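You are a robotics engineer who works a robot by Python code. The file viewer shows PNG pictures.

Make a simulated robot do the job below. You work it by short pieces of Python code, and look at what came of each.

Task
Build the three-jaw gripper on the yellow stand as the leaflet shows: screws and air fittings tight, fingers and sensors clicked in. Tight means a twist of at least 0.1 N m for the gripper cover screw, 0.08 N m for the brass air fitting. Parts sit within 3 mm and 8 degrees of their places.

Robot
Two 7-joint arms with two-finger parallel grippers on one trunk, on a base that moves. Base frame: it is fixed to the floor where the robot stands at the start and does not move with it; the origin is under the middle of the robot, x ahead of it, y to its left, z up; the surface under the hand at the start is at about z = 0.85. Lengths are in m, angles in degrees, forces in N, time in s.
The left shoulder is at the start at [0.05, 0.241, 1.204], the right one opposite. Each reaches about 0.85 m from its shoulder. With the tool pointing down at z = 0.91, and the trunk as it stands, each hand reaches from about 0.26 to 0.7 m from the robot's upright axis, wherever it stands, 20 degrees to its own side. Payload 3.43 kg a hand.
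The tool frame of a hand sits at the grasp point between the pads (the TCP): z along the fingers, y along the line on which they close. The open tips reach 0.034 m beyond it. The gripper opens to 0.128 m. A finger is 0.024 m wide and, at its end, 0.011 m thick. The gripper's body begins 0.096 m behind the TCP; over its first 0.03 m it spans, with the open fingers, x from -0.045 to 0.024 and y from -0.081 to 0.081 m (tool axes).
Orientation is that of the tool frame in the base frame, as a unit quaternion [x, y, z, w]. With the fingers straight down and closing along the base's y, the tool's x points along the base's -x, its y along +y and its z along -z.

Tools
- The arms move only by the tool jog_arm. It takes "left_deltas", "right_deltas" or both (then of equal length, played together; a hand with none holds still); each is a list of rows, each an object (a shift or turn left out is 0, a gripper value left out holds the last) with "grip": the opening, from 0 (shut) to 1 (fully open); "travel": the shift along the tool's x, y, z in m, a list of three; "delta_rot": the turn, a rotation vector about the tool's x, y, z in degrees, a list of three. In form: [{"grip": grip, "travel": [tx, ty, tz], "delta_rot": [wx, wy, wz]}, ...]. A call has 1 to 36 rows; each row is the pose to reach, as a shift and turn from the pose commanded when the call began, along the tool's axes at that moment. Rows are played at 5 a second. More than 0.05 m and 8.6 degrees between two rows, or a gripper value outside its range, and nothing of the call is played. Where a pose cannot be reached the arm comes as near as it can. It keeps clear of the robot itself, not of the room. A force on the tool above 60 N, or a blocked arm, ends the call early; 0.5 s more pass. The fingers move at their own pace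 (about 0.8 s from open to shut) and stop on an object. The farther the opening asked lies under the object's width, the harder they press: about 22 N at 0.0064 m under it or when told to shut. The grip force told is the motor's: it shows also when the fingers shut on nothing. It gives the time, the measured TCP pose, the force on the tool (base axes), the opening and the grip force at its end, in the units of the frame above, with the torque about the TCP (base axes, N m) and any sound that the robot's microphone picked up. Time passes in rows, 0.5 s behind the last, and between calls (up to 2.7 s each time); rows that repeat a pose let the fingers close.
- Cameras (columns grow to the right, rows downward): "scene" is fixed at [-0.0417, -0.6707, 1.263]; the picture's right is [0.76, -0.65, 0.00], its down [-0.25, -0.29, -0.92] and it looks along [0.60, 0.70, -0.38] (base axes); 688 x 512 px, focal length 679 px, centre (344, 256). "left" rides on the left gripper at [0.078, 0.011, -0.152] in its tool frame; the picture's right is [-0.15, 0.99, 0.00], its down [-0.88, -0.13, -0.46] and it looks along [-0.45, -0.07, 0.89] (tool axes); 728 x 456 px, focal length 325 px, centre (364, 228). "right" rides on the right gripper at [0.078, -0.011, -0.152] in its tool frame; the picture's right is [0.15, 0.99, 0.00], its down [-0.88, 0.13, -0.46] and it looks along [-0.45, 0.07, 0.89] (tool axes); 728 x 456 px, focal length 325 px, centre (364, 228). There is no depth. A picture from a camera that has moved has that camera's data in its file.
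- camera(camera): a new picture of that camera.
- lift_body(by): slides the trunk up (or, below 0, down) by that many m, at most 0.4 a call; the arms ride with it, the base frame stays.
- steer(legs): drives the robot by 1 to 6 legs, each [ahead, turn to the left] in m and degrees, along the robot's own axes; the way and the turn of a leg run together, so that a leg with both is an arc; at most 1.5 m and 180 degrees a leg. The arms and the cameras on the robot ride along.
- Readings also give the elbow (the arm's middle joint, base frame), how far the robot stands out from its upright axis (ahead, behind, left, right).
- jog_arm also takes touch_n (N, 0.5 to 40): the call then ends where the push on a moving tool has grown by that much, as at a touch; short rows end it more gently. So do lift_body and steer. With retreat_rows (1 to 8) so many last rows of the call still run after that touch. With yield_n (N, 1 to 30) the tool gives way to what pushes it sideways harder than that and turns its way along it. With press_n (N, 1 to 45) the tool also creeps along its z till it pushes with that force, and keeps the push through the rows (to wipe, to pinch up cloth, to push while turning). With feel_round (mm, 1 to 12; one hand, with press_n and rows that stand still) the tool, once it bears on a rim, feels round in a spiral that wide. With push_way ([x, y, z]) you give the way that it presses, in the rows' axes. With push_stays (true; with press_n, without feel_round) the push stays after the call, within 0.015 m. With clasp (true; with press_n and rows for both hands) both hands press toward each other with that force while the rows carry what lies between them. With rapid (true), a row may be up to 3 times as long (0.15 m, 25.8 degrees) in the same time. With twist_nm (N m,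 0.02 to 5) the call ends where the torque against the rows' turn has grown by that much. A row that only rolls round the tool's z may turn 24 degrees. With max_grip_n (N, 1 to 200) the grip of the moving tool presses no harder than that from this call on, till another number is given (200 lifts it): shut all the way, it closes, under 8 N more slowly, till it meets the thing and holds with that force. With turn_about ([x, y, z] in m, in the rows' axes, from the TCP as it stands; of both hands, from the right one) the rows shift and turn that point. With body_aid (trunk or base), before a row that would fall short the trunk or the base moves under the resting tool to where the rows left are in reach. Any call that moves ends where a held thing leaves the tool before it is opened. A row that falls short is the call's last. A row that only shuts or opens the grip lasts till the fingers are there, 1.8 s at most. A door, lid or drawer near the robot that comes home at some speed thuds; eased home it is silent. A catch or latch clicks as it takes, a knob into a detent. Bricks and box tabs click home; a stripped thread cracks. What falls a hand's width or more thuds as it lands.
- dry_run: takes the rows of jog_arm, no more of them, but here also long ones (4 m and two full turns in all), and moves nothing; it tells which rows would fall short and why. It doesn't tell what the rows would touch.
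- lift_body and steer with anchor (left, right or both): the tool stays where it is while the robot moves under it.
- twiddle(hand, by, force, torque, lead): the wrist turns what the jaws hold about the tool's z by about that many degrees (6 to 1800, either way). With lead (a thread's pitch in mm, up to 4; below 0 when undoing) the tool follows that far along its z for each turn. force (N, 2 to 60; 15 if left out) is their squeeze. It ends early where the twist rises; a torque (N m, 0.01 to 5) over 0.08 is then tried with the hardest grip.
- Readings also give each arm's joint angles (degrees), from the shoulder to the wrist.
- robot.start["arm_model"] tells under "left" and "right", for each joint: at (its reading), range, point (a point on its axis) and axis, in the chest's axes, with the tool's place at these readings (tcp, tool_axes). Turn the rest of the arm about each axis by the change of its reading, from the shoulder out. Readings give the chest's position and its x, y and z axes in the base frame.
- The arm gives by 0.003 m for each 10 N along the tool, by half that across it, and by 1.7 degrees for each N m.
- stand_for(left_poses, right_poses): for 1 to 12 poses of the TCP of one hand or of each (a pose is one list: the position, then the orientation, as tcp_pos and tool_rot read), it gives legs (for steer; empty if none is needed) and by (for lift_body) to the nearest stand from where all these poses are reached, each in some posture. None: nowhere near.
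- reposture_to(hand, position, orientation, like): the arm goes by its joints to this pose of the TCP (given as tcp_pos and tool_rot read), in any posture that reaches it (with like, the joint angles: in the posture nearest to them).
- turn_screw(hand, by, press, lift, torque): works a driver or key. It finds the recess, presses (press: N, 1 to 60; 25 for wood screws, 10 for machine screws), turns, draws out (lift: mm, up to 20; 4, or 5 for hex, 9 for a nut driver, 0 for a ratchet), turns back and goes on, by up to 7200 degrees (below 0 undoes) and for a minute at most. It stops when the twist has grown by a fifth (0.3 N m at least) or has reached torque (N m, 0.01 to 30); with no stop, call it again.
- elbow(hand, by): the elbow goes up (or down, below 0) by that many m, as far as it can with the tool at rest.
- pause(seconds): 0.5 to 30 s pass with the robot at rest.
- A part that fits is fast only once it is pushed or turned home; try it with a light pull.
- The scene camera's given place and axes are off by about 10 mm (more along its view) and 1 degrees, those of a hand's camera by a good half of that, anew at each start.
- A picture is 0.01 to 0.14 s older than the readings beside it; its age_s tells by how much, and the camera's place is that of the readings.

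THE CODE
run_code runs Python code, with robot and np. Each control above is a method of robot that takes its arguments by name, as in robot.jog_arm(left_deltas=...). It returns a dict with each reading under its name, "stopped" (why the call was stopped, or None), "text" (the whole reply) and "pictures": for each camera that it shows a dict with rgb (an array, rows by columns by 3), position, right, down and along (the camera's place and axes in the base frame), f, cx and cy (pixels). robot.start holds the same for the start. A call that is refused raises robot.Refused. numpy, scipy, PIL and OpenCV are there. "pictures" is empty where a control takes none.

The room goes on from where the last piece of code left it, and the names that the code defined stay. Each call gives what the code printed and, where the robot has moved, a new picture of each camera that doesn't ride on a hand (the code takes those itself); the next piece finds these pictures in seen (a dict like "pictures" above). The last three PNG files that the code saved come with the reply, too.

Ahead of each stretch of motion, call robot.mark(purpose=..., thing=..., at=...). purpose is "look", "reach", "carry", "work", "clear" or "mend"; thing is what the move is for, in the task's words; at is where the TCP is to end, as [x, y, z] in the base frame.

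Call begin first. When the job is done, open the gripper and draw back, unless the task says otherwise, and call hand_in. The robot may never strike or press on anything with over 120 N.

Request:
begin()

```text
The code runs in /workdir/runs/start0.
time_s: 0.0
left_tcp_pos: [0.3069, 0.3549, 1.1342]
left_tool_rot: [0.0, 1.0, -0.001, 0.0]
left_ft_force: [-0.1, 0.2, 0.3]
left_torque: [-0.02, -0.01, -0.01]
left_gripper_width: 0.1281
left_finger_force: 0.0
left_joint angles: [7.5, 118.5, 12.7, 123.0, 124.8, -90.5, 34.6]
left_elbow: [0.0512, 0.5126, 1.3568]
right_tcp_pos: [0.3717, 0.0204, 1.2003]
right_tool_rot: [-0.001, 1.0, -0.001, 0.0]
right_ft_force: [-0.5, 0.3, -0.1]
right_torque: [0.0, -0.03, 0.03]
right_gripper_width: 0.1278
right_finger_force: 0.1
right_joint angles: [112.1, 6.5, -72.7, 85.5, 111.7, -110.1, 86.2]
right_elbow: [0.3357, -0.2555, 1.3245]
trunk travel left (down, up): [-0.375, 0.026]
robot x, y, heading: [-0.0009, -0.0014, 0.0]
stands out: [0.417, 0.28, 0.586, 0.319]
chest position: [0.0001, 0.0007, 1.2041]
chest axes: [[1.0, 0.0, 0.0], [0.0, 1.0, 0.0], [0.0, 0.0, 1.0]]
at 0 s; pictures: scene
```

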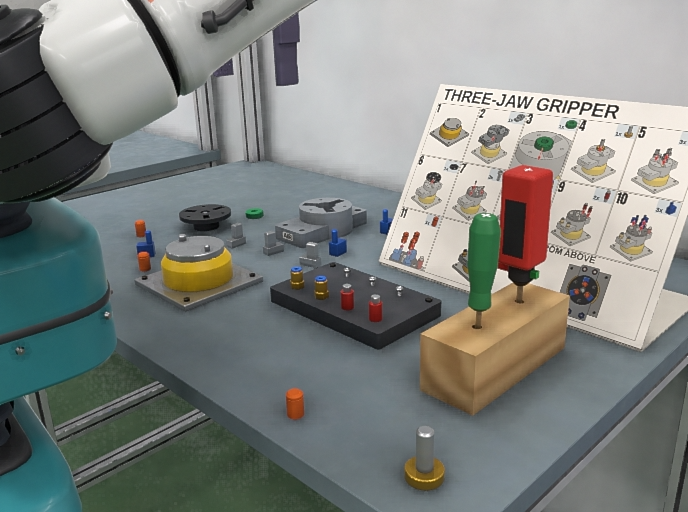

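```python
from PIL import Image
import json
print({k:(v if k not in('pictures',) else None) for k,v in robot.start.items()})
P={}
for c in ['scene','left','right']:
    r=robot.camera(camera=c)
    p=r['pictures'][c]; P[c]=p
    print(c,{k:v for k,v in p.items() if k!='rgb'})
    im=Image.fromarray(p['rgb']); im=im.resize((im.width*2,im.height*2),Image.LANCZOS); im.save(f'{c}0.png')
```

```text
{'stopped': None, 'text': 'time_s: 0.0\nleft_tcp_pos: [0.3069, 0.3549, 1.1342]\nleft_tool_rot: [0.0, 1.0, -0.001, 0.0]\nleft_ft_force: [-0.1, 0.2, 0.3]\nleft_torque: [-0.02, -0.01, -0.01]\nleft_gripper_width: 0.1281\nleft_finger_force: 0.0\nleft_joint angles: [7.5, 118.5, 12.7, 123.0, 124.8, -90.5, 34.6]\nleft_elbow: [0.0512, 0.5126, 1.3568]\nright_tcp_pos: [0.3717, 0.0204, 1.2003]\nright_tool_rot: [-0.001, 1.0, -0.001, 0.0]\nright_ft_force: [-0.5, 0.3, -0.1]\nright_torque: [0.0, -0.03, 0.03]\nright_gripper_width: 0.1278\nright_finger_force: 0.1\nright_joint angles: [112.1, 6.5, -72.7, 85.5, 111.7, -110.1, 86.2]\nright_elbow: [0.3357, -0.2555, 1.3245]\ntrunk travel left (down, up): [-0.375, 0.026]\nrobot x, y, heading: [-0.0009, -0.0014, 0.0]\nstands out: [0.417, 0.28, 0.586, 0.319]\nchest position: [0.0001, 0.0007, 1.2041]\nchest axes: [[1.0, 0.0, 0.0], [0.0, 1.0, 0.0], [0.0, 0.0, 1.0]]', 'time_s': 0.0, 'left_tcp_pos': [0.3069, 0.3549, 1.1342], 'left_tool_rot': [0.0, 1.0, -0.001, 0.0], 'left_ft_force': [-0.1, 0.2, 0.3], 'left_torque': [-0.02, -0.01, -0.01], 'left_gripper_width': 0.1281, 'left_finger_force': 0.0, 'left_joint angles': [7.5, 118.5, 12.7, 123.0, 124.8, -90.5, 34.6], 'left_elbow': [0.0512, 0.5126, 1.3568], 'right_tcp_pos': [0.3717, 0.0204, 1.2003], 'right_tool_rot': [-0.001, 1.0, -0.001, 0.0], 'right_ft_force': [-0.5, 0.3, -0.1], 'right_torque': [0.0, -0.03, 0.03], 'right_gripper_width':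 0.1278, 'right_finger_force': 0.1, 'right_joint angles': [112.1, 6.5, -72.7, 85.5, 111.7, -110.1, 86.2], 'right_elbow': [0.3357, -0.2555, 1.3245], 'trunk travel left (down, up)': [-0.375, 0.026], 'robot x, y, heading': [-0.0009, -0.0014, 0.0], 'stands out': [0.417, 0.28, 0.586, 0.319], 'chest position': [0.0001, 0.0007, 1.2041], 'chest axes': [[1.0, 0.0, 0.0], [0.0, 1.0, 0.0], [0.0, 0.0, 1.0]], 'pictures': None, 'arm_model': {'left': {'at': [7.5, 118.48, 12.66, 123.0, 124.76, -90.49, 34.56], 'range': [[-66.0, 170.0], [-23.0, 147.0], [-147.0, 147.0], [2.0, 144.0], [-164.0, 164.0], [-115.0, 115.0], [-172.0, 172.0]], 'point': [[0.05, 0.1767, 0.0], [0.05, 0.2411, 0.0], [0.0442, 0.3229, 0.044], [0.0496, 0.5116, 0.1529], [0.1379, 0.4708, 0.1652], [0.306, 0.3553, 0.1671], [0.3061, 0.3552, 0.1121]], 'axis': [[0.0, -1.0, 0.0], [0.9915, 0.0, 0.1305], [0.0622, -0.879, -0.4727], [0.3291, 0.4652, -0.8217], [-0.8241, 0.5663, -0.0095], [-0.5663, -0.8242, 0.0005], [-0.0005, 0.001, 1.0]], 'slides': [False, False, False, False, False, False, False], 'tcp': [0.3062, 0.355, -0.0689], 'tool_axes': [[-1.0, -0.0012, -0.0005], [-0.0012, 1.0, -0.001], [0.0005, -0.001, -1.0]]}, 'right': {'at': [112.09, 6.52, -72.74, 85.46, 111.68, -110.14, 86.24], 'range': [[-66.0, 170.0], [-23.0, 147.0], [-147.0, 147.0], [2.0, 144.0], [-164.0, 164.0], [-115.0, 115.0], [-172.0, 172.0]], 'point': [[0.05, -0.1768, 0.0], [0.05, -0.2412, 0.0], [0.1356, -0.2517, 0.0348], [0.3352, -0.2574, 0.1222], [0.3594, -0.1712, 0.1622], [0.372, 0.0199, 0.2324], [0.3721, 0.0199, 0.1774]], 'axis': [[0.0, -1.0, 0.0], [0.3761, 0.0, -0.9266], [0.9206, -0.1135, 0.3737], [-0.3904, -0.2948, 0.8722], [0.0617, 0.9368, 0.3443], [0.9978, -0.066, 0.0008], [0.0008, 0.0, -1.0]], 'slides': [False, False, False, False, False, False, False], 'tcp':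 [0.3722, 0.0199, -0.0036], 'tool_axes': [[-1.0, 0.0003, -0.0008], [0.0003, 1.0, 0.0], [0.0008, 0.0, -1.0]]}}}
scene {'position': array([-0.0417, -0.6707,  1.263 ]), 'right': array([ 0.7614, -0.6483,  0.    ]), 'down': array([-0.2488, -0.2922, -0.9234]), 'along': array([ 0.5986,  0.7031, -0.3838]), 'f': 679.3, 'cx': 344.0, 'cy': 256.0, 'age_s': 0.073}
left {'position': array([0.2278, 0.3667, 1.2868]), 'right': array([ 0.1448,  0.9895, -0.0021]), 'down': array([ 0.8804, -0.1279,  0.4565]), 'along': array([ 0.4515, -0.068 , -0.8897]), 'f': 324.6, 'cx': 364.0, 'cy': 228.0, 'age_s': 0.032}
right {'position': array([0.2961, 0.0069, 1.3518]), 'right': array([-1.453e-01,  9.894e-01,  6.000e-04]), 'down': array([0.88  , 0.1289, 0.4571]), 'along': array([ 0.4522,  0.067 , -0.8894]), 'f': 324.6, 'cx': 364.0, 'cy': 228.0, 'age_s': 0.042}
at 0 s; pictures: scene0.png, left0.png, right0.png
```

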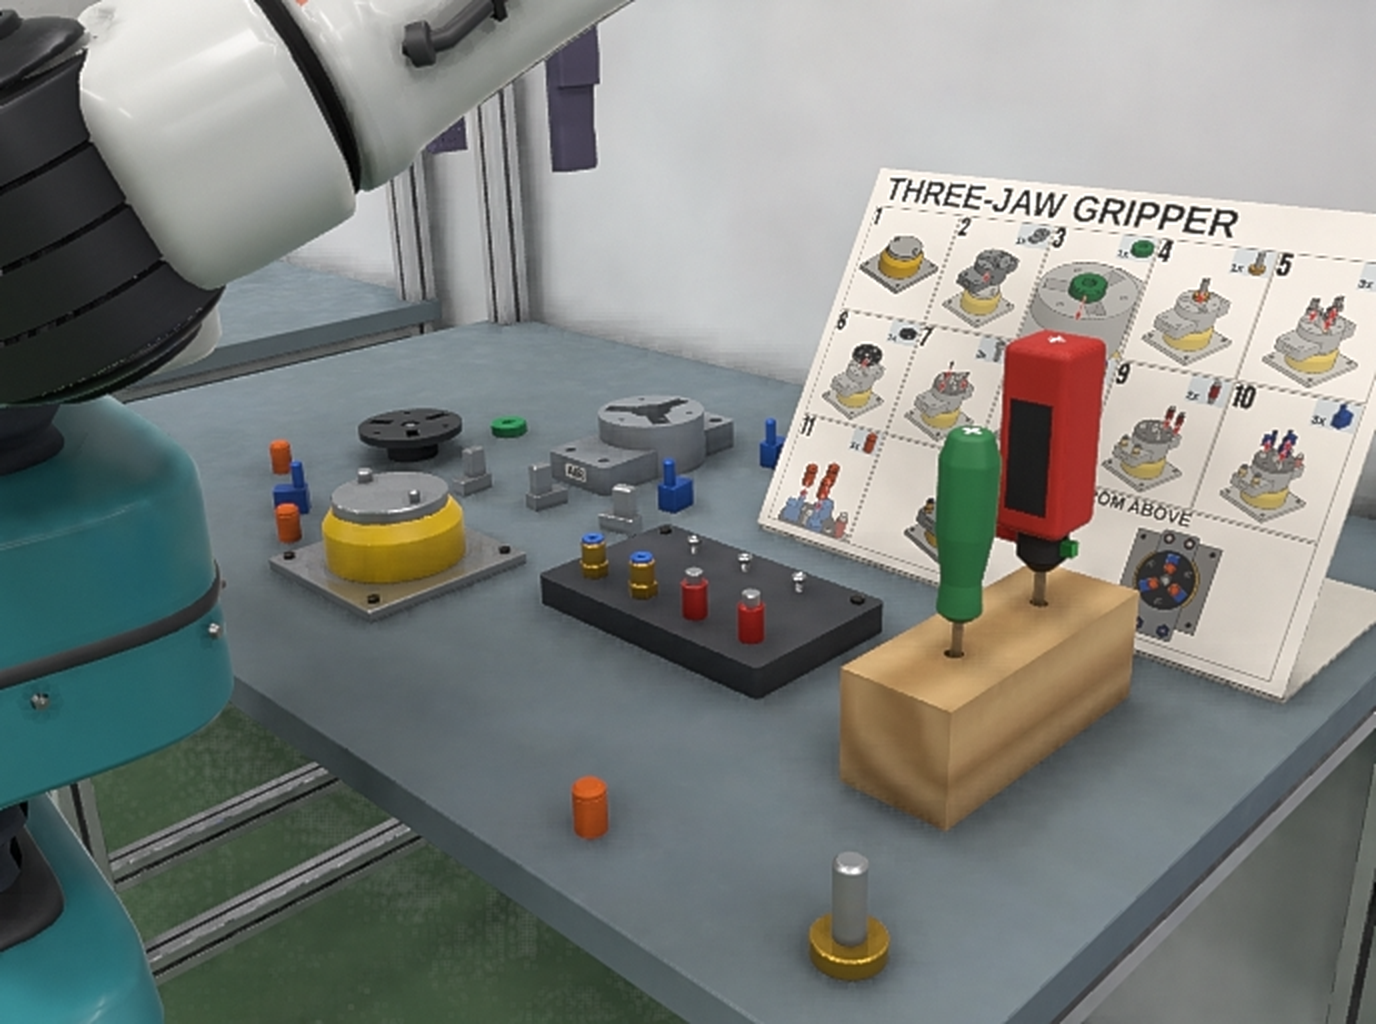

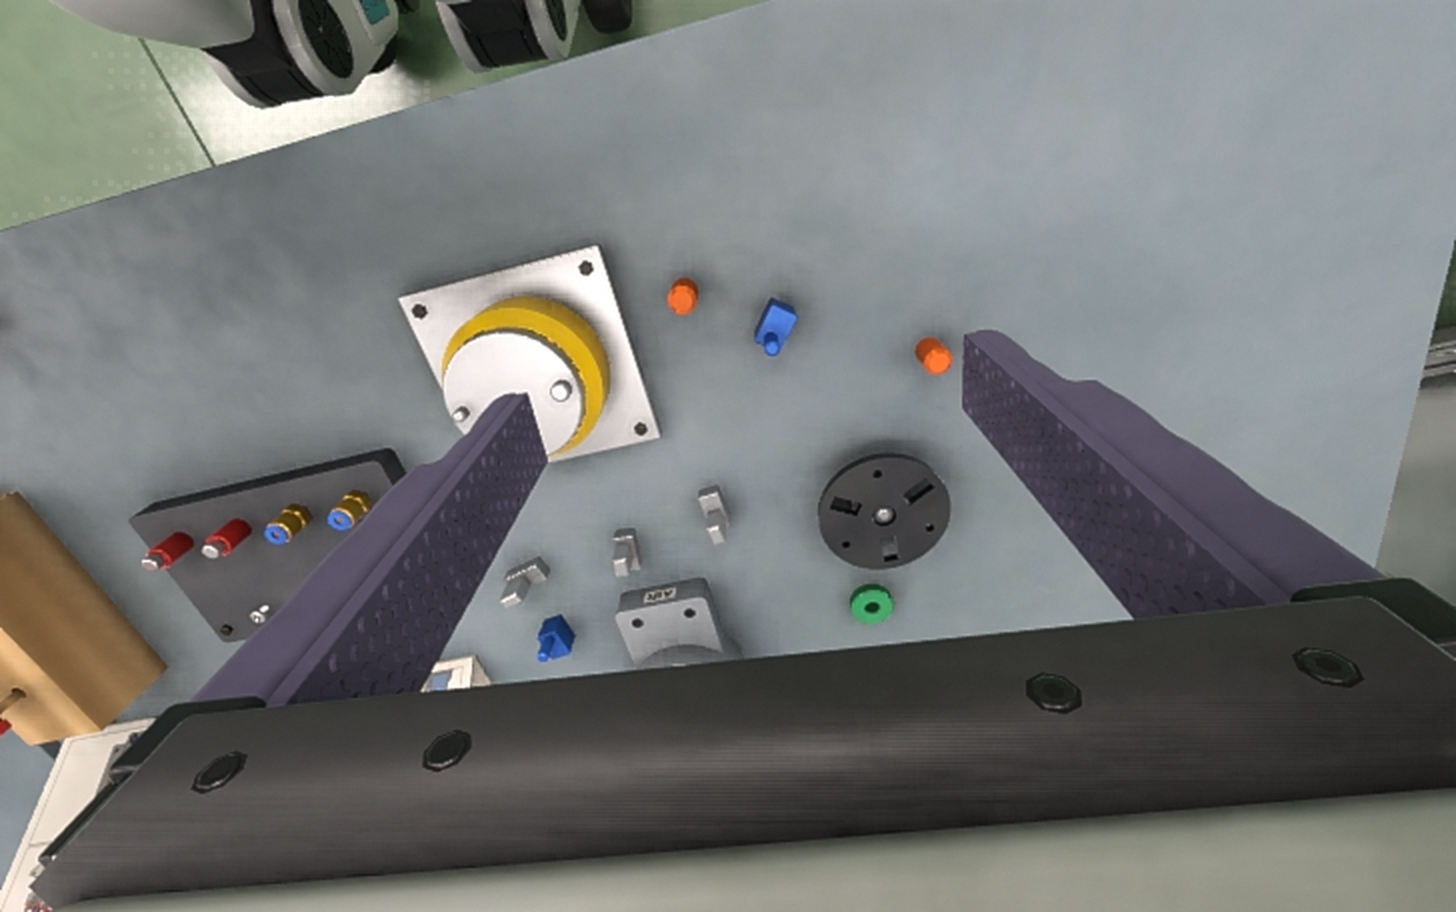

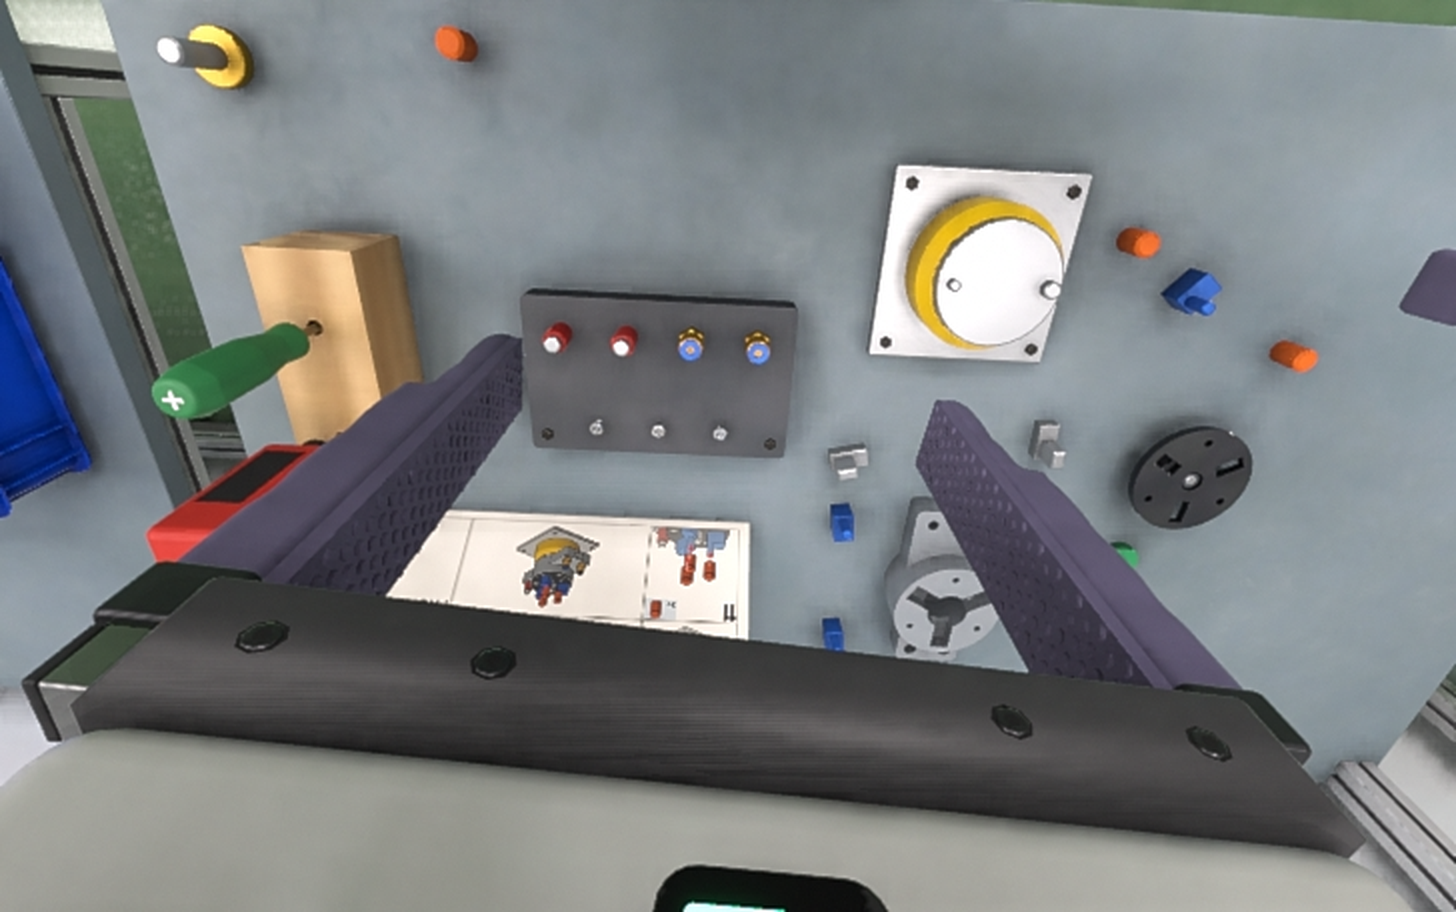

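```python
import cv2
def crop(p,x0,y0,x1,y1,s,name):
    im=Image.fromarray(p['rgb'] if isinstance(p,dict) else p).crop((x0,y0,x1,y1)); im=im.resize((int(im.width*s),int(im.height*s)),Image.BICUBIC); im.save(name)
crop(P['scene'],370,75,688,360,5,'a.png')
crop(P['scene'],125,180,445,350,5,'b.png')
crop(P['right'],240,60,680,340,3.5,'c.png')
```

```text
at 0 s; pictures: a.png, b.png, c.png
```

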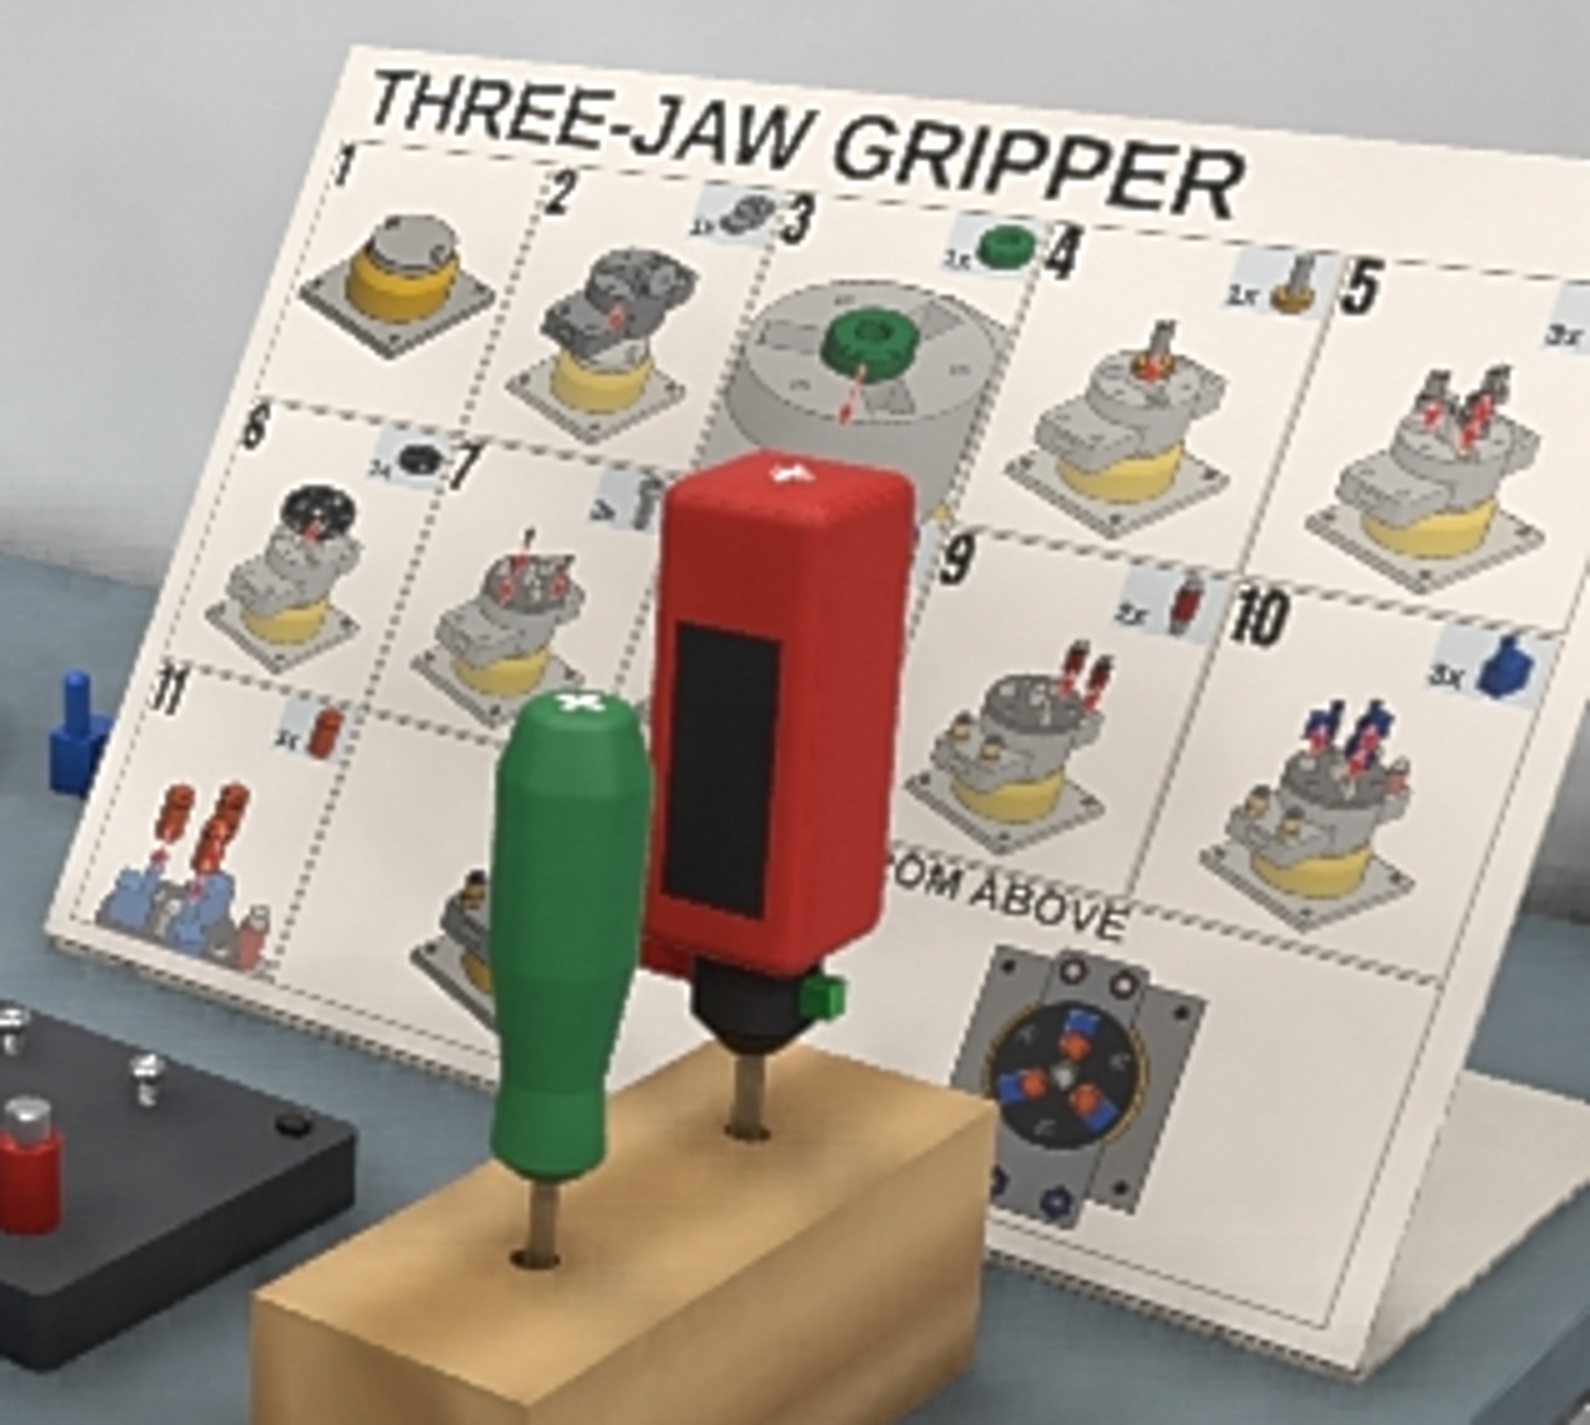

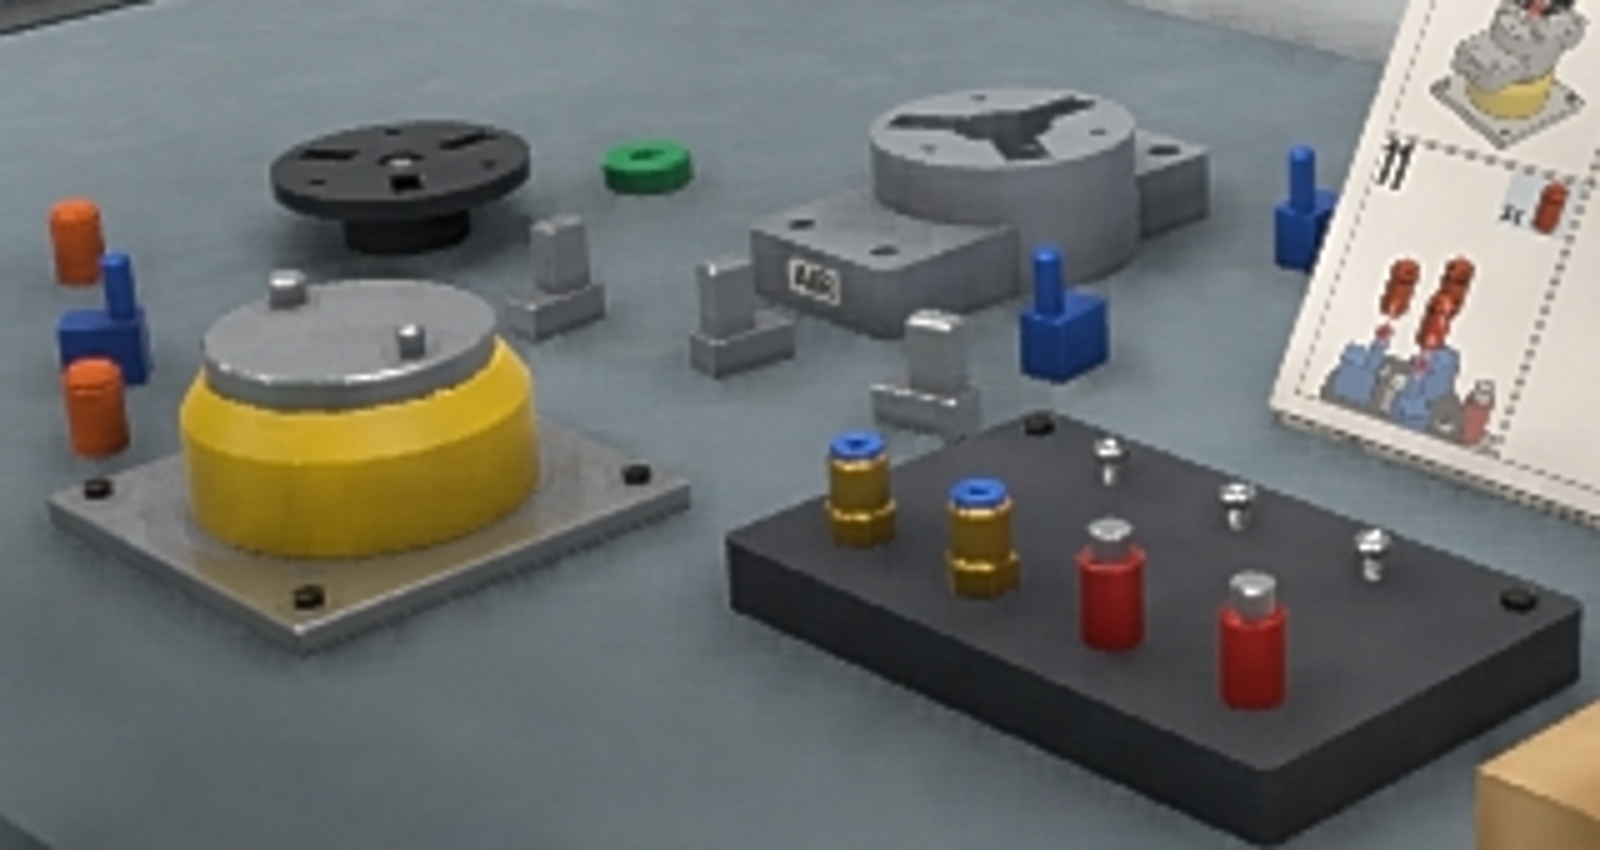

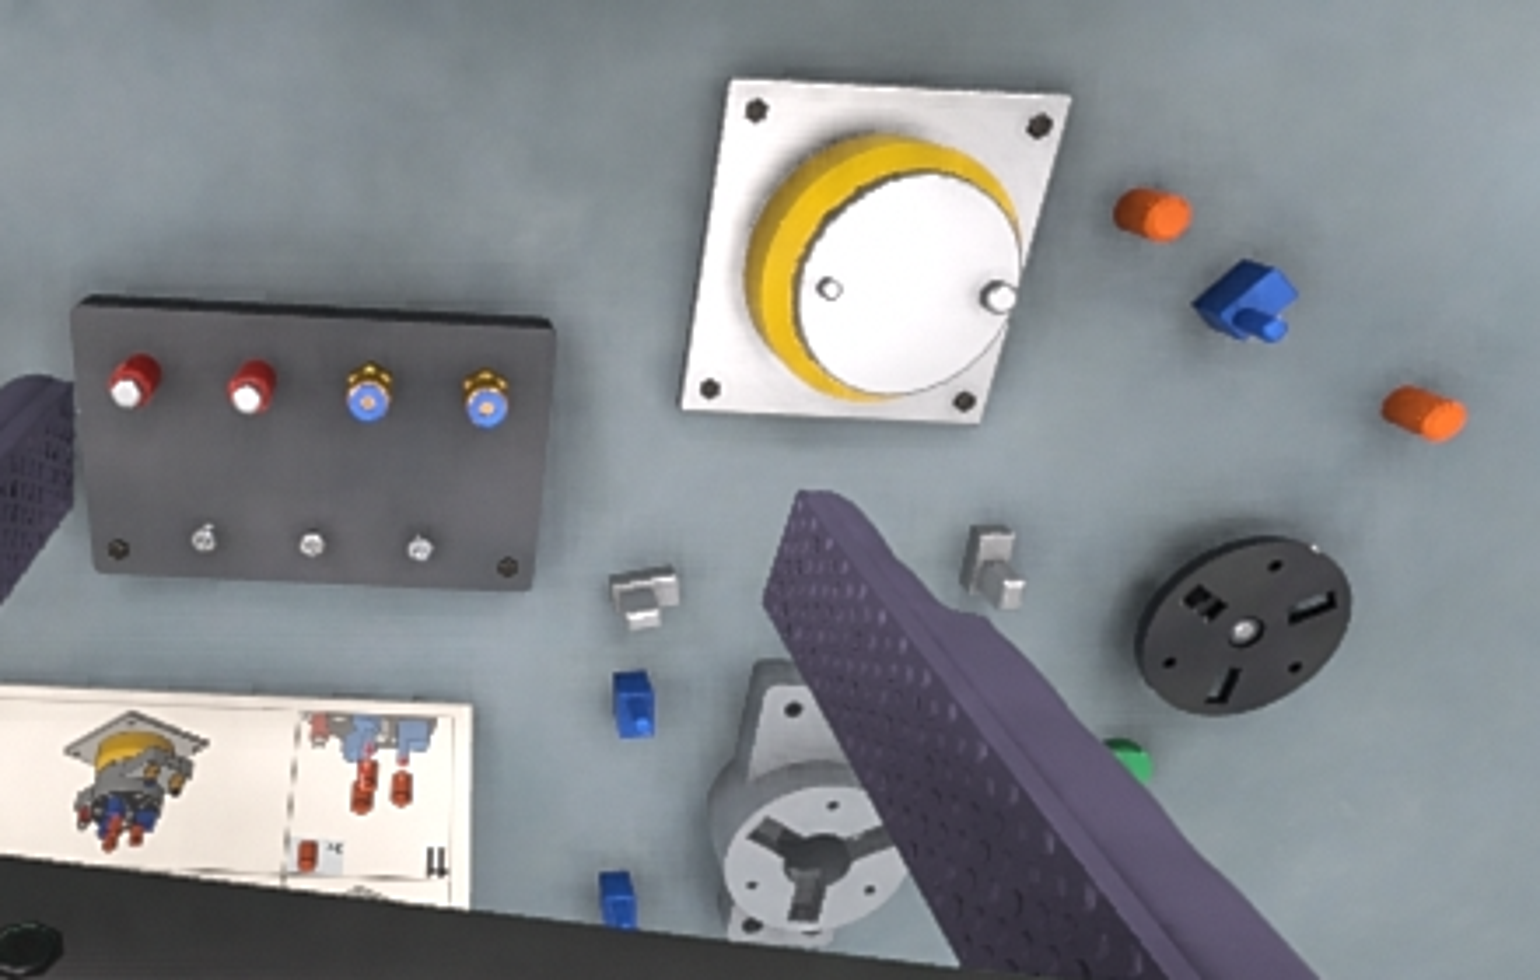

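```python
from scipy.spatial.transform import Rotation as Rot
from scipy.optimize import least_squares
np.set_printoptions(precision=4,suppress=True,linewidth=160)
def ray(p,u,v):
    d=np.array(p['along'])+np.array(p['right'])*(u-p['cx'])/p['f']+np.array(p['down'])*(v-p['cy'])/p['f']
    return np.array(p['position']),d/np.linalg.norm(d)
def onz(p,u,v,z):
    o,d=ray(p,u,v); return o+d*(z-o[2])/d[2]
def proj(p,X):
    q=np.array(X)-np.array(p['position']); z=q@np.array(p['along'])
    return np.stack([p['cx']+p['f']*(q@np.array(p['right']))/z,p['cy']+p['f']*(q@np.array(p['down']))/z],-1)
def tri(obs):
    A=np.zeros((3,3));b=np.zeros(3)
    for p,u,v in obs:
        o,d=ray(p,u,v);M=np.eye(3)-np.outer(d,d);A+=M;b+=M@o
    X=np.linalg.solve(A,b)
    return X,[np.round(proj(p,X)-[u,v],1) for p,u,v in obs]
pts={ # 2x pixel coordinates: scene,left,right
'boltNR':[(373,598),(419,311),(911,183)],
'boltNL':[(289,555),(586,268),(1074,191)],
'boltFR':[(504,549),None,(885,342)],
'boltFL':[None,(640,429),(1031,349)],
'pinL':[(365,471),(561,391),(1051,290)],
'pinR':[(414,493),(459,414),(954,285)],
'or1':[(288,509),(683,301),(1146,243)],
'or2':[(281,444),(937,359),(1303,358)],
'or3':[(590,785),None,(450,44)],
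'piston':[(851,861),None,(170,50)],
'covpin':[(410,425),(884,516),(1191,480)],
'fitL':[(593,538),(340,521),(758,353)],
'fitR':[(642,557),(278,534),(690,349)],
'senL':[(694,572),(211,551),(622,348)],
'senR':[(751,594),(150,563),(553,344)],
'scrR':[(799,577),None,(597,428)],
'scrM':[(745,557),(257,617),(658,431)],
'scrL':[(694,540),None,(720,434)],
'green':[(509,423),(872,606),None],
'gdrv':[(973,431),None,(173,400)],
'blue1':[(297,464),(772,348),(1209,308)],
'blue2':[(669,462),(541,657),(847,535)],
'jawL':[(473,449),(717,536),(1056,460)],
'jawR':[(624,488),(509,600),(848,472)],
'jawM':[(539,466),(622,568),None],
'airR':[(604,460),(637,622),(933,525)],
}
for k,v in pts.items():
    obs=[(P[c],a[0]/2,a[1]/2) for c,a in zip(['scene','left','right'],v) if a]
    print(k,*tri(obs))
```

```text
boltNR [0.3243 0.1349 0.841 ] [array([-17.1,   2.3]), array([1.8, 9.2]), array([-8.1,  5.4])]
boltNL [0.3142 0.2552 0.8372] [array([-18.2,   1.1]), array([ 0.6, 10.5]), array([-9.7,  6.5])]
boltFR [0.4504 0.1495 0.8374] [array([-11.1,   1.8]), array([-6.9,  8.1])]
boltFL [0.4201 0.2717 0.8477] [array([0.3, 0.7]), array([-0. , -0.7])]
pinL [0.3766 0.2348 0.8945] [array([-15.9,   1.7]), array([0.9, 8.7]), array([-10.3,   5.9])]
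pinR [0.3815 0.1658 0.8962] [array([-15.2,   1.9]), array([2.1, 7.9]), array([-9.8,  5. ])]
or1 [0.3425 0.317  0.8475] [array([-17.9,   1.1]), array([-0.6,  9.7]), array([-10.6,   7.4])]
or2 [0.4127 0.4895 0.8389] [array([-17.1,   1.2]), array([-2.2,  9.2]), array([-11.5,   7.3])]
or3 [ 0.2901 -0.1821  0.8641] [array([-13.7,   3.2]), array([-5.7, 10. ])]
piston [ 0.3169 -0.3404  0.8924] [array([-13.6,   5.9]), array([-6.3,  8.5])]
covpin [0.5339 0.4502 0.8404] [array([-12.3,   1.3]), array([0.4, 3.7]), array([-10.2,   5.9])]
fitL [0.4551 0.0416 0.8791] [array([-12.5,   3.4]), array([2.3, 4.5]), array([-7.8,  4.5])]
fitR [ 0.459  -0.0093  0.88  ] [array([-12.4,   4.2]), array([2.1, 4.5]), array([-7.4,  4.4])]
senL [ 0.4628 -0.06    0.8858] [array([-12.2,   4.4]), array([2.9, 4.2]), array([-7.7,  3.9])]
senR [ 0.4663 -0.1108  0.8869] [array([-12.3,   5.2]), array([2.9, 4.4]), array([-7.7,  3.6])]
scrR [ 0.5489 -0.0751  0.8607] [array([-8.9,  4.5]), array([-4.8,  6.5])]
scrM [ 0.5247 -0.0405  0.883 ] [array([-11.9,  -3.6]), array([11.8, -0.1]), array([-15.4,   0.4])]
scrL [0.5418 0.0279 0.8567] [array([-8.9,  3.7]), array([-4.9,  6.6])]
green [0.6559 0.4389 0.8133] [array([-3.8,  3.6]), array([-0.4,  5.7])]
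gdrv [ 0.4757 -0.2717  1.0346] [array([-7.,  6.]), array([-6.8,  6.4])]
blue1 [0.3794 0.3738 0.8615] [array([-16.9,   0.7]), array([-0.3,  9.2]), array([-12.1,   6.5])]
blue2 [0.6157 0.1489 0.8672] [array([-9.2,  2.2]), array([2.2, 2. ]), array([-7.5,  3.8])]
jawL [0.5239 0.3147 0.8546] [array([-11.5,   2. ]), array([0.7, 3.6]), array([-8.5,  5.4])]
jawR [0.5561 0.1364 0.8625] [array([-10.9,   2.7]), array([1.9, 2.8]), array([-7.9,  4.6])]
jawM [0.5494 0.2281 0.8538] [array([-4.4,  4.1]), array([-0.9,  6. ])]
airR [0.6078 0.2319 0.8468] [array([-10. ,   2.5]), array([1.6, 2.6]), array([-7.6,  4.4])]
at 0 s; pictures: none, as the robot has not moved
```

```python
def adj(p,x):
    R=np.stack([p['right'],p['down'],p['along']],1)
    U,_,Vt=np.linalg.svd(R);R=U@Vt
    R2=R@Rot.from_rotvec(x[3:6]).as_matrix()
    q=dict(p);q['position']=np.array(p['position'])+R@x[:3];q['right'],q['down'],q['along']=R2.T
    return q
names=[k for k in pts if k!='scrM']
X0=np.array([tri([(P[c],a[0]/2,a[1]/2) for c,a in zip(['scene','left','right'],pts[k]) if a])[0] for k in names])
same=[['boltNR','boltNL','boltFR','boltFL'],['or1','or2','or3'],['fitL','fitR'],['senL','senR'],['scrL','scrR'],['blue1','blue2'],['jawL','jawR','jawM'],['pinL','pinR']]
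def res(x):
    r=[];C={c:adj(P[c],x[6*i:6*i+6]) for i,c in enumerate(['scene','left','right'])}
    X=x[18:].reshape(-1,3)
    for k,Xk in zip(names,X):
        for c,a in zip(['scene','left','right'],pts[k]):
            if a: r+=list((proj(C[c],Xk)-(np.array(a)/2))/0.7)
    for g in same:
        z=np.array([X[names.index(k),2] for k in g]); r+=list((z-z.mean())/0.0005)
    r+=list(x[0:3]/0.012)+list(x[3:6]/np.radians(1))
    for i in (1,2): r+=list(x[6*i:6*i+3]/0.005)+list(x[6*i+3:6*i+6]/np.radians(0.6))
    return np.array(r)
s=least_squares(res,np.r_[np.zeros(18),X0.ravel()],loss='soft_l1')
x=s.x;print(s.cost)
for i in range(3):print(x[6*i:6*i+3]*1000,np.degrees(x[6*i+3:6*i+6]))
C={c:adj(P[c],x[6*i:6*i+6]) for i,c in enumerate(['scene','left','right'])}
for k,Xk in zip(names,x[18:].reshape(-1,3)):
    print(k,Xk,[np.round(proj(C[c],Xk)-np.array(a)/2,1) for c,a in zip(['scene','left','right'],pts[k]) if a])
crop(P['left'],200,140,560,340,4,'a.png')
crop(P['right'],200,140,560,340,4,'b.png')
```

```text
13.46686737335115
[-10.5498   7.282   -9.009 ] [ 1.0508 -1.6973  0.9486]
[-2.3823  2.6502  6.8466] [ 0.2237 -0.0657 -0.252 ]
[ 4.1528  0.4503 -4.1244] [ 0.1108  0.1598 -0.1948]
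boltNR [0.311  0.1452 0.8598] [array([ 0.4, -0.1]), array([-0., -0.]), array([ 0.2, -0.2])]
boltNL [0.2992 0.2607 0.8598] [array([ 0.1, -0.3]), array([ 0.1, -0.3]), array([-0.2,  0.1])]
boltFR [0.4262 0.1569 0.8598] [array([0.3, 0.1]), array([ 0.2, -0.2])]
boltFL [0.4148 0.2721 0.8599] [array([ 0.2, -0. ]), array([-0.2, -0.1])]
pinL [0.3597 0.2417 0.916 ] [array([-0.1,  0.7]), array([-0.1,  0.4]), array([ 0.3, -0.1])]
pinR [0.3658 0.1758 0.9159] [array([ 0.1, -0. ]), array([0. , 0.4]), array([ 0.1, -0.5])]
or1 [0.3255 0.3193 0.873 ] [array([-0.3, -0. ]), array([-0.2, -0.3]), array([-0.,  1.])]
or2 [0.3874 0.4776 0.873 ] [array([-1. ,  0.7]), array([-0.2,  0.5]), array([0.2, 0.2])]
or3 [ 0.2757 -0.1683  0.873 ] [array([0.1, 0. ]), array([ 0.1, -0.1])]
piston [ 0.3053 -0.3256  0.8976] [array([-0.2,  0.1]), array([-0.2,  0.3])]
covpin [0.5006 0.4388 0.8768] [array([ 0.2, -0.2]), array([ 0. , -0.4]), array([-0. ,  0.1])]
fitL [0.4391 0.0559 0.8961] [array([0.2, 0.1]), array([ 0. , -0.3]), array([0.1, 0.1])]
fitR [0.4439 0.0065 0.8959] [array([-0.1,  0.1]), array([-0.4, -0. ]), array([0.3, 0.4])]
senL [ 0.4488 -0.0432  0.8999] [array([ 0., -0.]), array([ 0.2, -0.1]), array([-0.2, -0. ])]
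senR [ 0.4533 -0.0931  0.8998] [array([-0.4,  0. ]), array([0.1, 0.3]), array([-0.3,  0. ])]
scrR [ 0.5262 -0.0605  0.8783] [array([-0.1,  0.1]), array([-0. ,  0.1])]
scrL [0.516  0.0388 0.8783] [array([ 0.2, -0.1]), array([ 0.2, -0.3])]
green [0.6011 0.4294 0.8577] [array([-0.1,  0.1]), array([-0. ,  0.2])]
gdrv [ 0.4627 -0.2537  1.0428] [array([ 0.1, -0. ]), array([ 0. , -0.1])]
blue1 [0.3589 0.3716 0.8902] [array([-0.4, -0.4]), array([0.3, 0.1]), array([-0.6, -0.2])]
blue2 [0.5886 0.1591 0.8903] [array([ 0.1, -0.2]), array([0.3, 0.1]), array([-0.2, -0.5])]
jawL [0.4962 0.3152 0.8842] [array([0.5, 0. ]), array([-0.4, -0.3]), array([0.8, 0.2])]
jawR [0.5328 0.1473 0.8843] [array([-0.2,  0.1]), array([ 0.2, -0.2]), array([-0.4,  0.2])]
jawM [0.5147 0.2405 0.8842] [array([ 0.3, -0.5]), array([-0. , -0.4])]
airR [0.578  0.2375 0.8738] [array([-0.1,  0.2]), array([-0. ,  0.4]), array([ 0.1, -0.2])]
at 0 s; pictures: a.png, b.png
```

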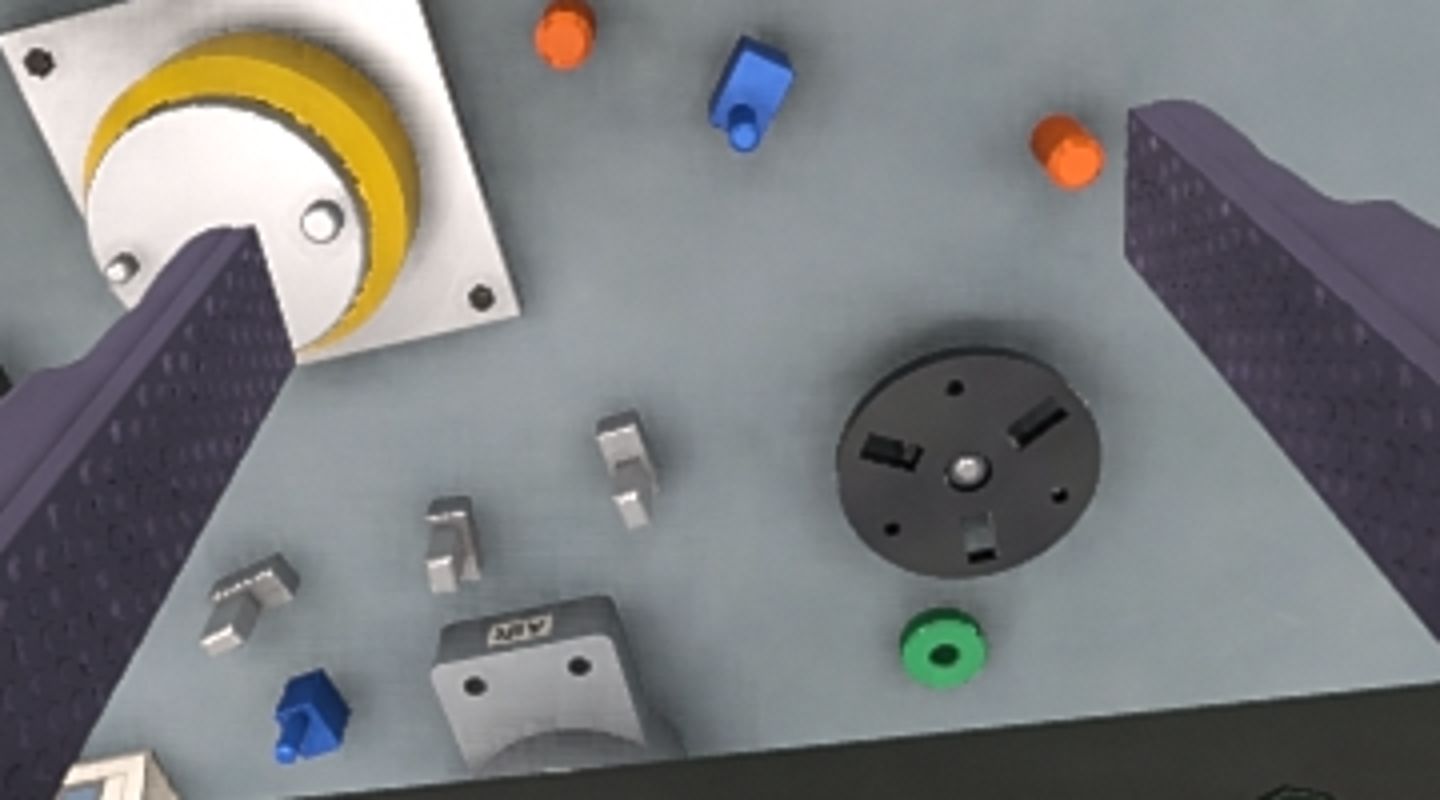

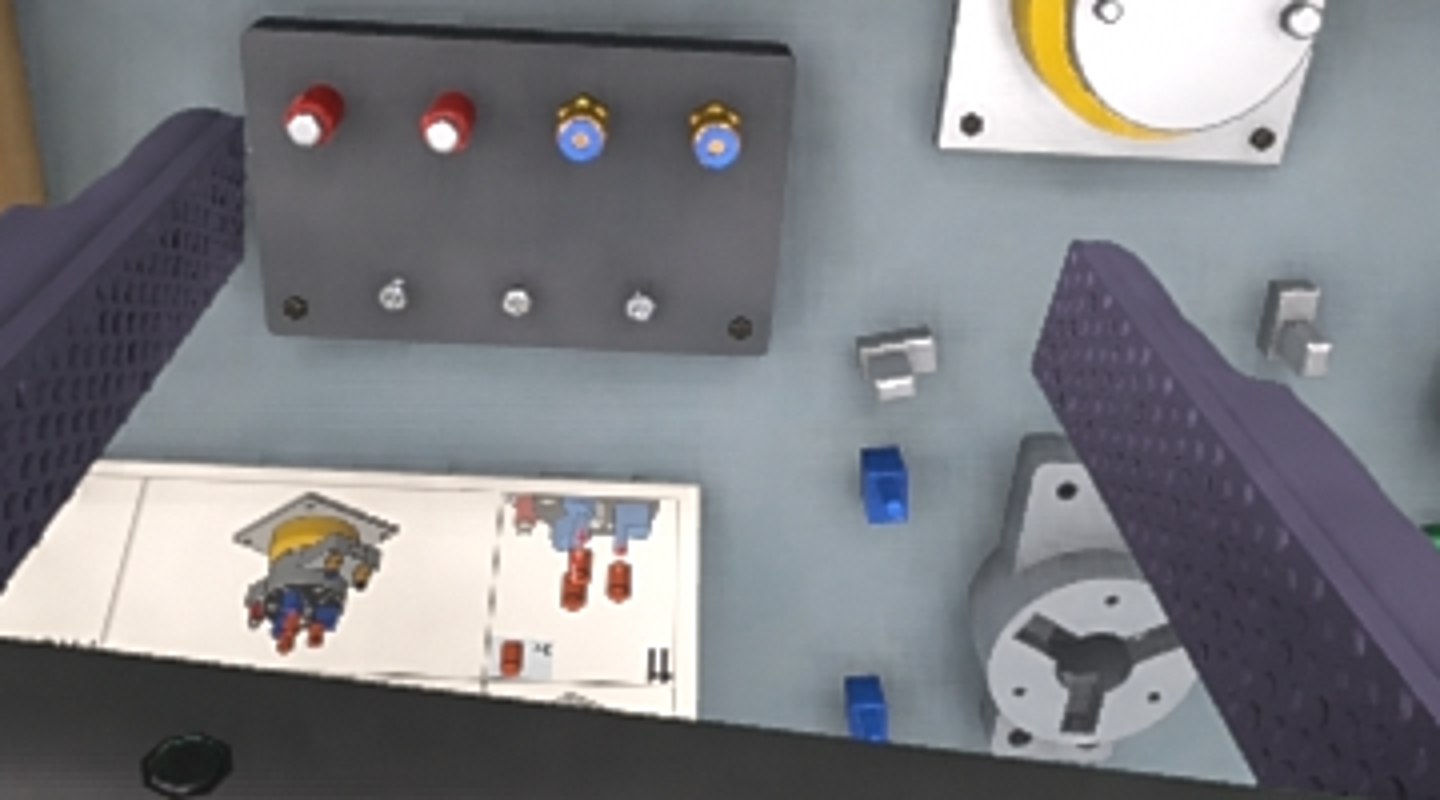

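```python
S=C['scene']
BL=tri([(S,370+48/5,75+932/5),(C['right'],750/2,521/2)]);print(BL)
BL=BL[0]
BR=onz(S,370+1362/5,75+1372/5,BL[2]);print('BR',BR)
e1=(BR-BL)/np.linalg.norm(BR-BL);n=np.cross([0,0,1],e1)
o,d=ray(S,370+350/5,75+45/5);t=((BL-o)@e1)/(d@e1);TL=o+t*d;print('TL',TL,np.linalg.norm(TL-BL),np.linalg.norm(BR-BL),e1)
e2=(TL-BL)/np.linalg.norm(TL-BL)
def rect(p,O,ex,ey,w,h,mmpx):
    W=int(w/mmpx*1000);H=int(h/mmpx*1000)
    uu,vv=np.meshgrid(np.arange(W)+.5,np.arange(H)+.5)
    X=np.array(O)+uu[...,None]*mmpx/1000*np.array(ex)+vv[...,None]*mmpx/1000*np.array(ey)
    q=proj(p,X)-0.5
    return cv2.remap(p['rgb'],q[...,0].astype('f4'),q[...,1].astype('f4'),cv2.INTER_CUBIC)
Image.fromarray(rect(S,TL,e1,-e2,np.linalg.norm(BR-BL),np.linalg.norm(TL-BL),0.25)).save('a.png')
print('housing centre',tri([(S,125+1003/5,180+127/5),(C['right'],200+1098/4,140+658/4)]))
print('airL',tri([(S,125+801/5,180+224/5),(C['left'],200+579/4,140+666/4)]))
print('sens hole R',tri([(S,125+1163/5,180+150/5),(C['right'],200+1019/4,140+737/4)]))
print('blue3',onz(S,125+1301/5,180+150/5,0.8903))
print('red top',onz(S,370+790/5,75+472/5,1.08), 'holes',onz(S,370+535/5,75+1259/5,0.92),onz(S,370+747/5,75+1132/5,0.92),tri([(S,370+535/5,75+1259/5),(C['right'],313/2,328/2)]))
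```

```text
(array([0.6138, 0.0795, 0.8518]), [array([-0.9,  0.5]), array([-0.5,  0.7])])
BR [ 0.6577 -0.3395  0.8518]
TL [0.7621 0.095  1.1134] 0.30107506112180116 0.4212815682064764 [ 0.1043 -0.9945  0.    ]
housing centre (array([0.6528, 0.268 , 0.8948]), [array([-0.7,  0.3]), array([-0.4,  0.6])])
airL (array([0.5736, 0.2815, 0.8739]), [array([ 0.1, -0.1]), array([ 0. , -0.1])])
sens hole R (array([0.7203, 0.2564, 0.8746]), [array([ 0.1, -0.1]), array([ 0.1, -0.1])])
blue3 [0.7236 0.184  0.8903]
red top [ 0.5226 -0.2563  1.08  ] holes [ 0.455 -0.255  0.92 ] [ 0.539  -0.2462  0.92  ] (array([ 0.4597, -0.2517,  0.9174]), [array([ 0.4, -0.3]), array([ 0.3, -0.3])])
at 0 s; pictures: a.png
```

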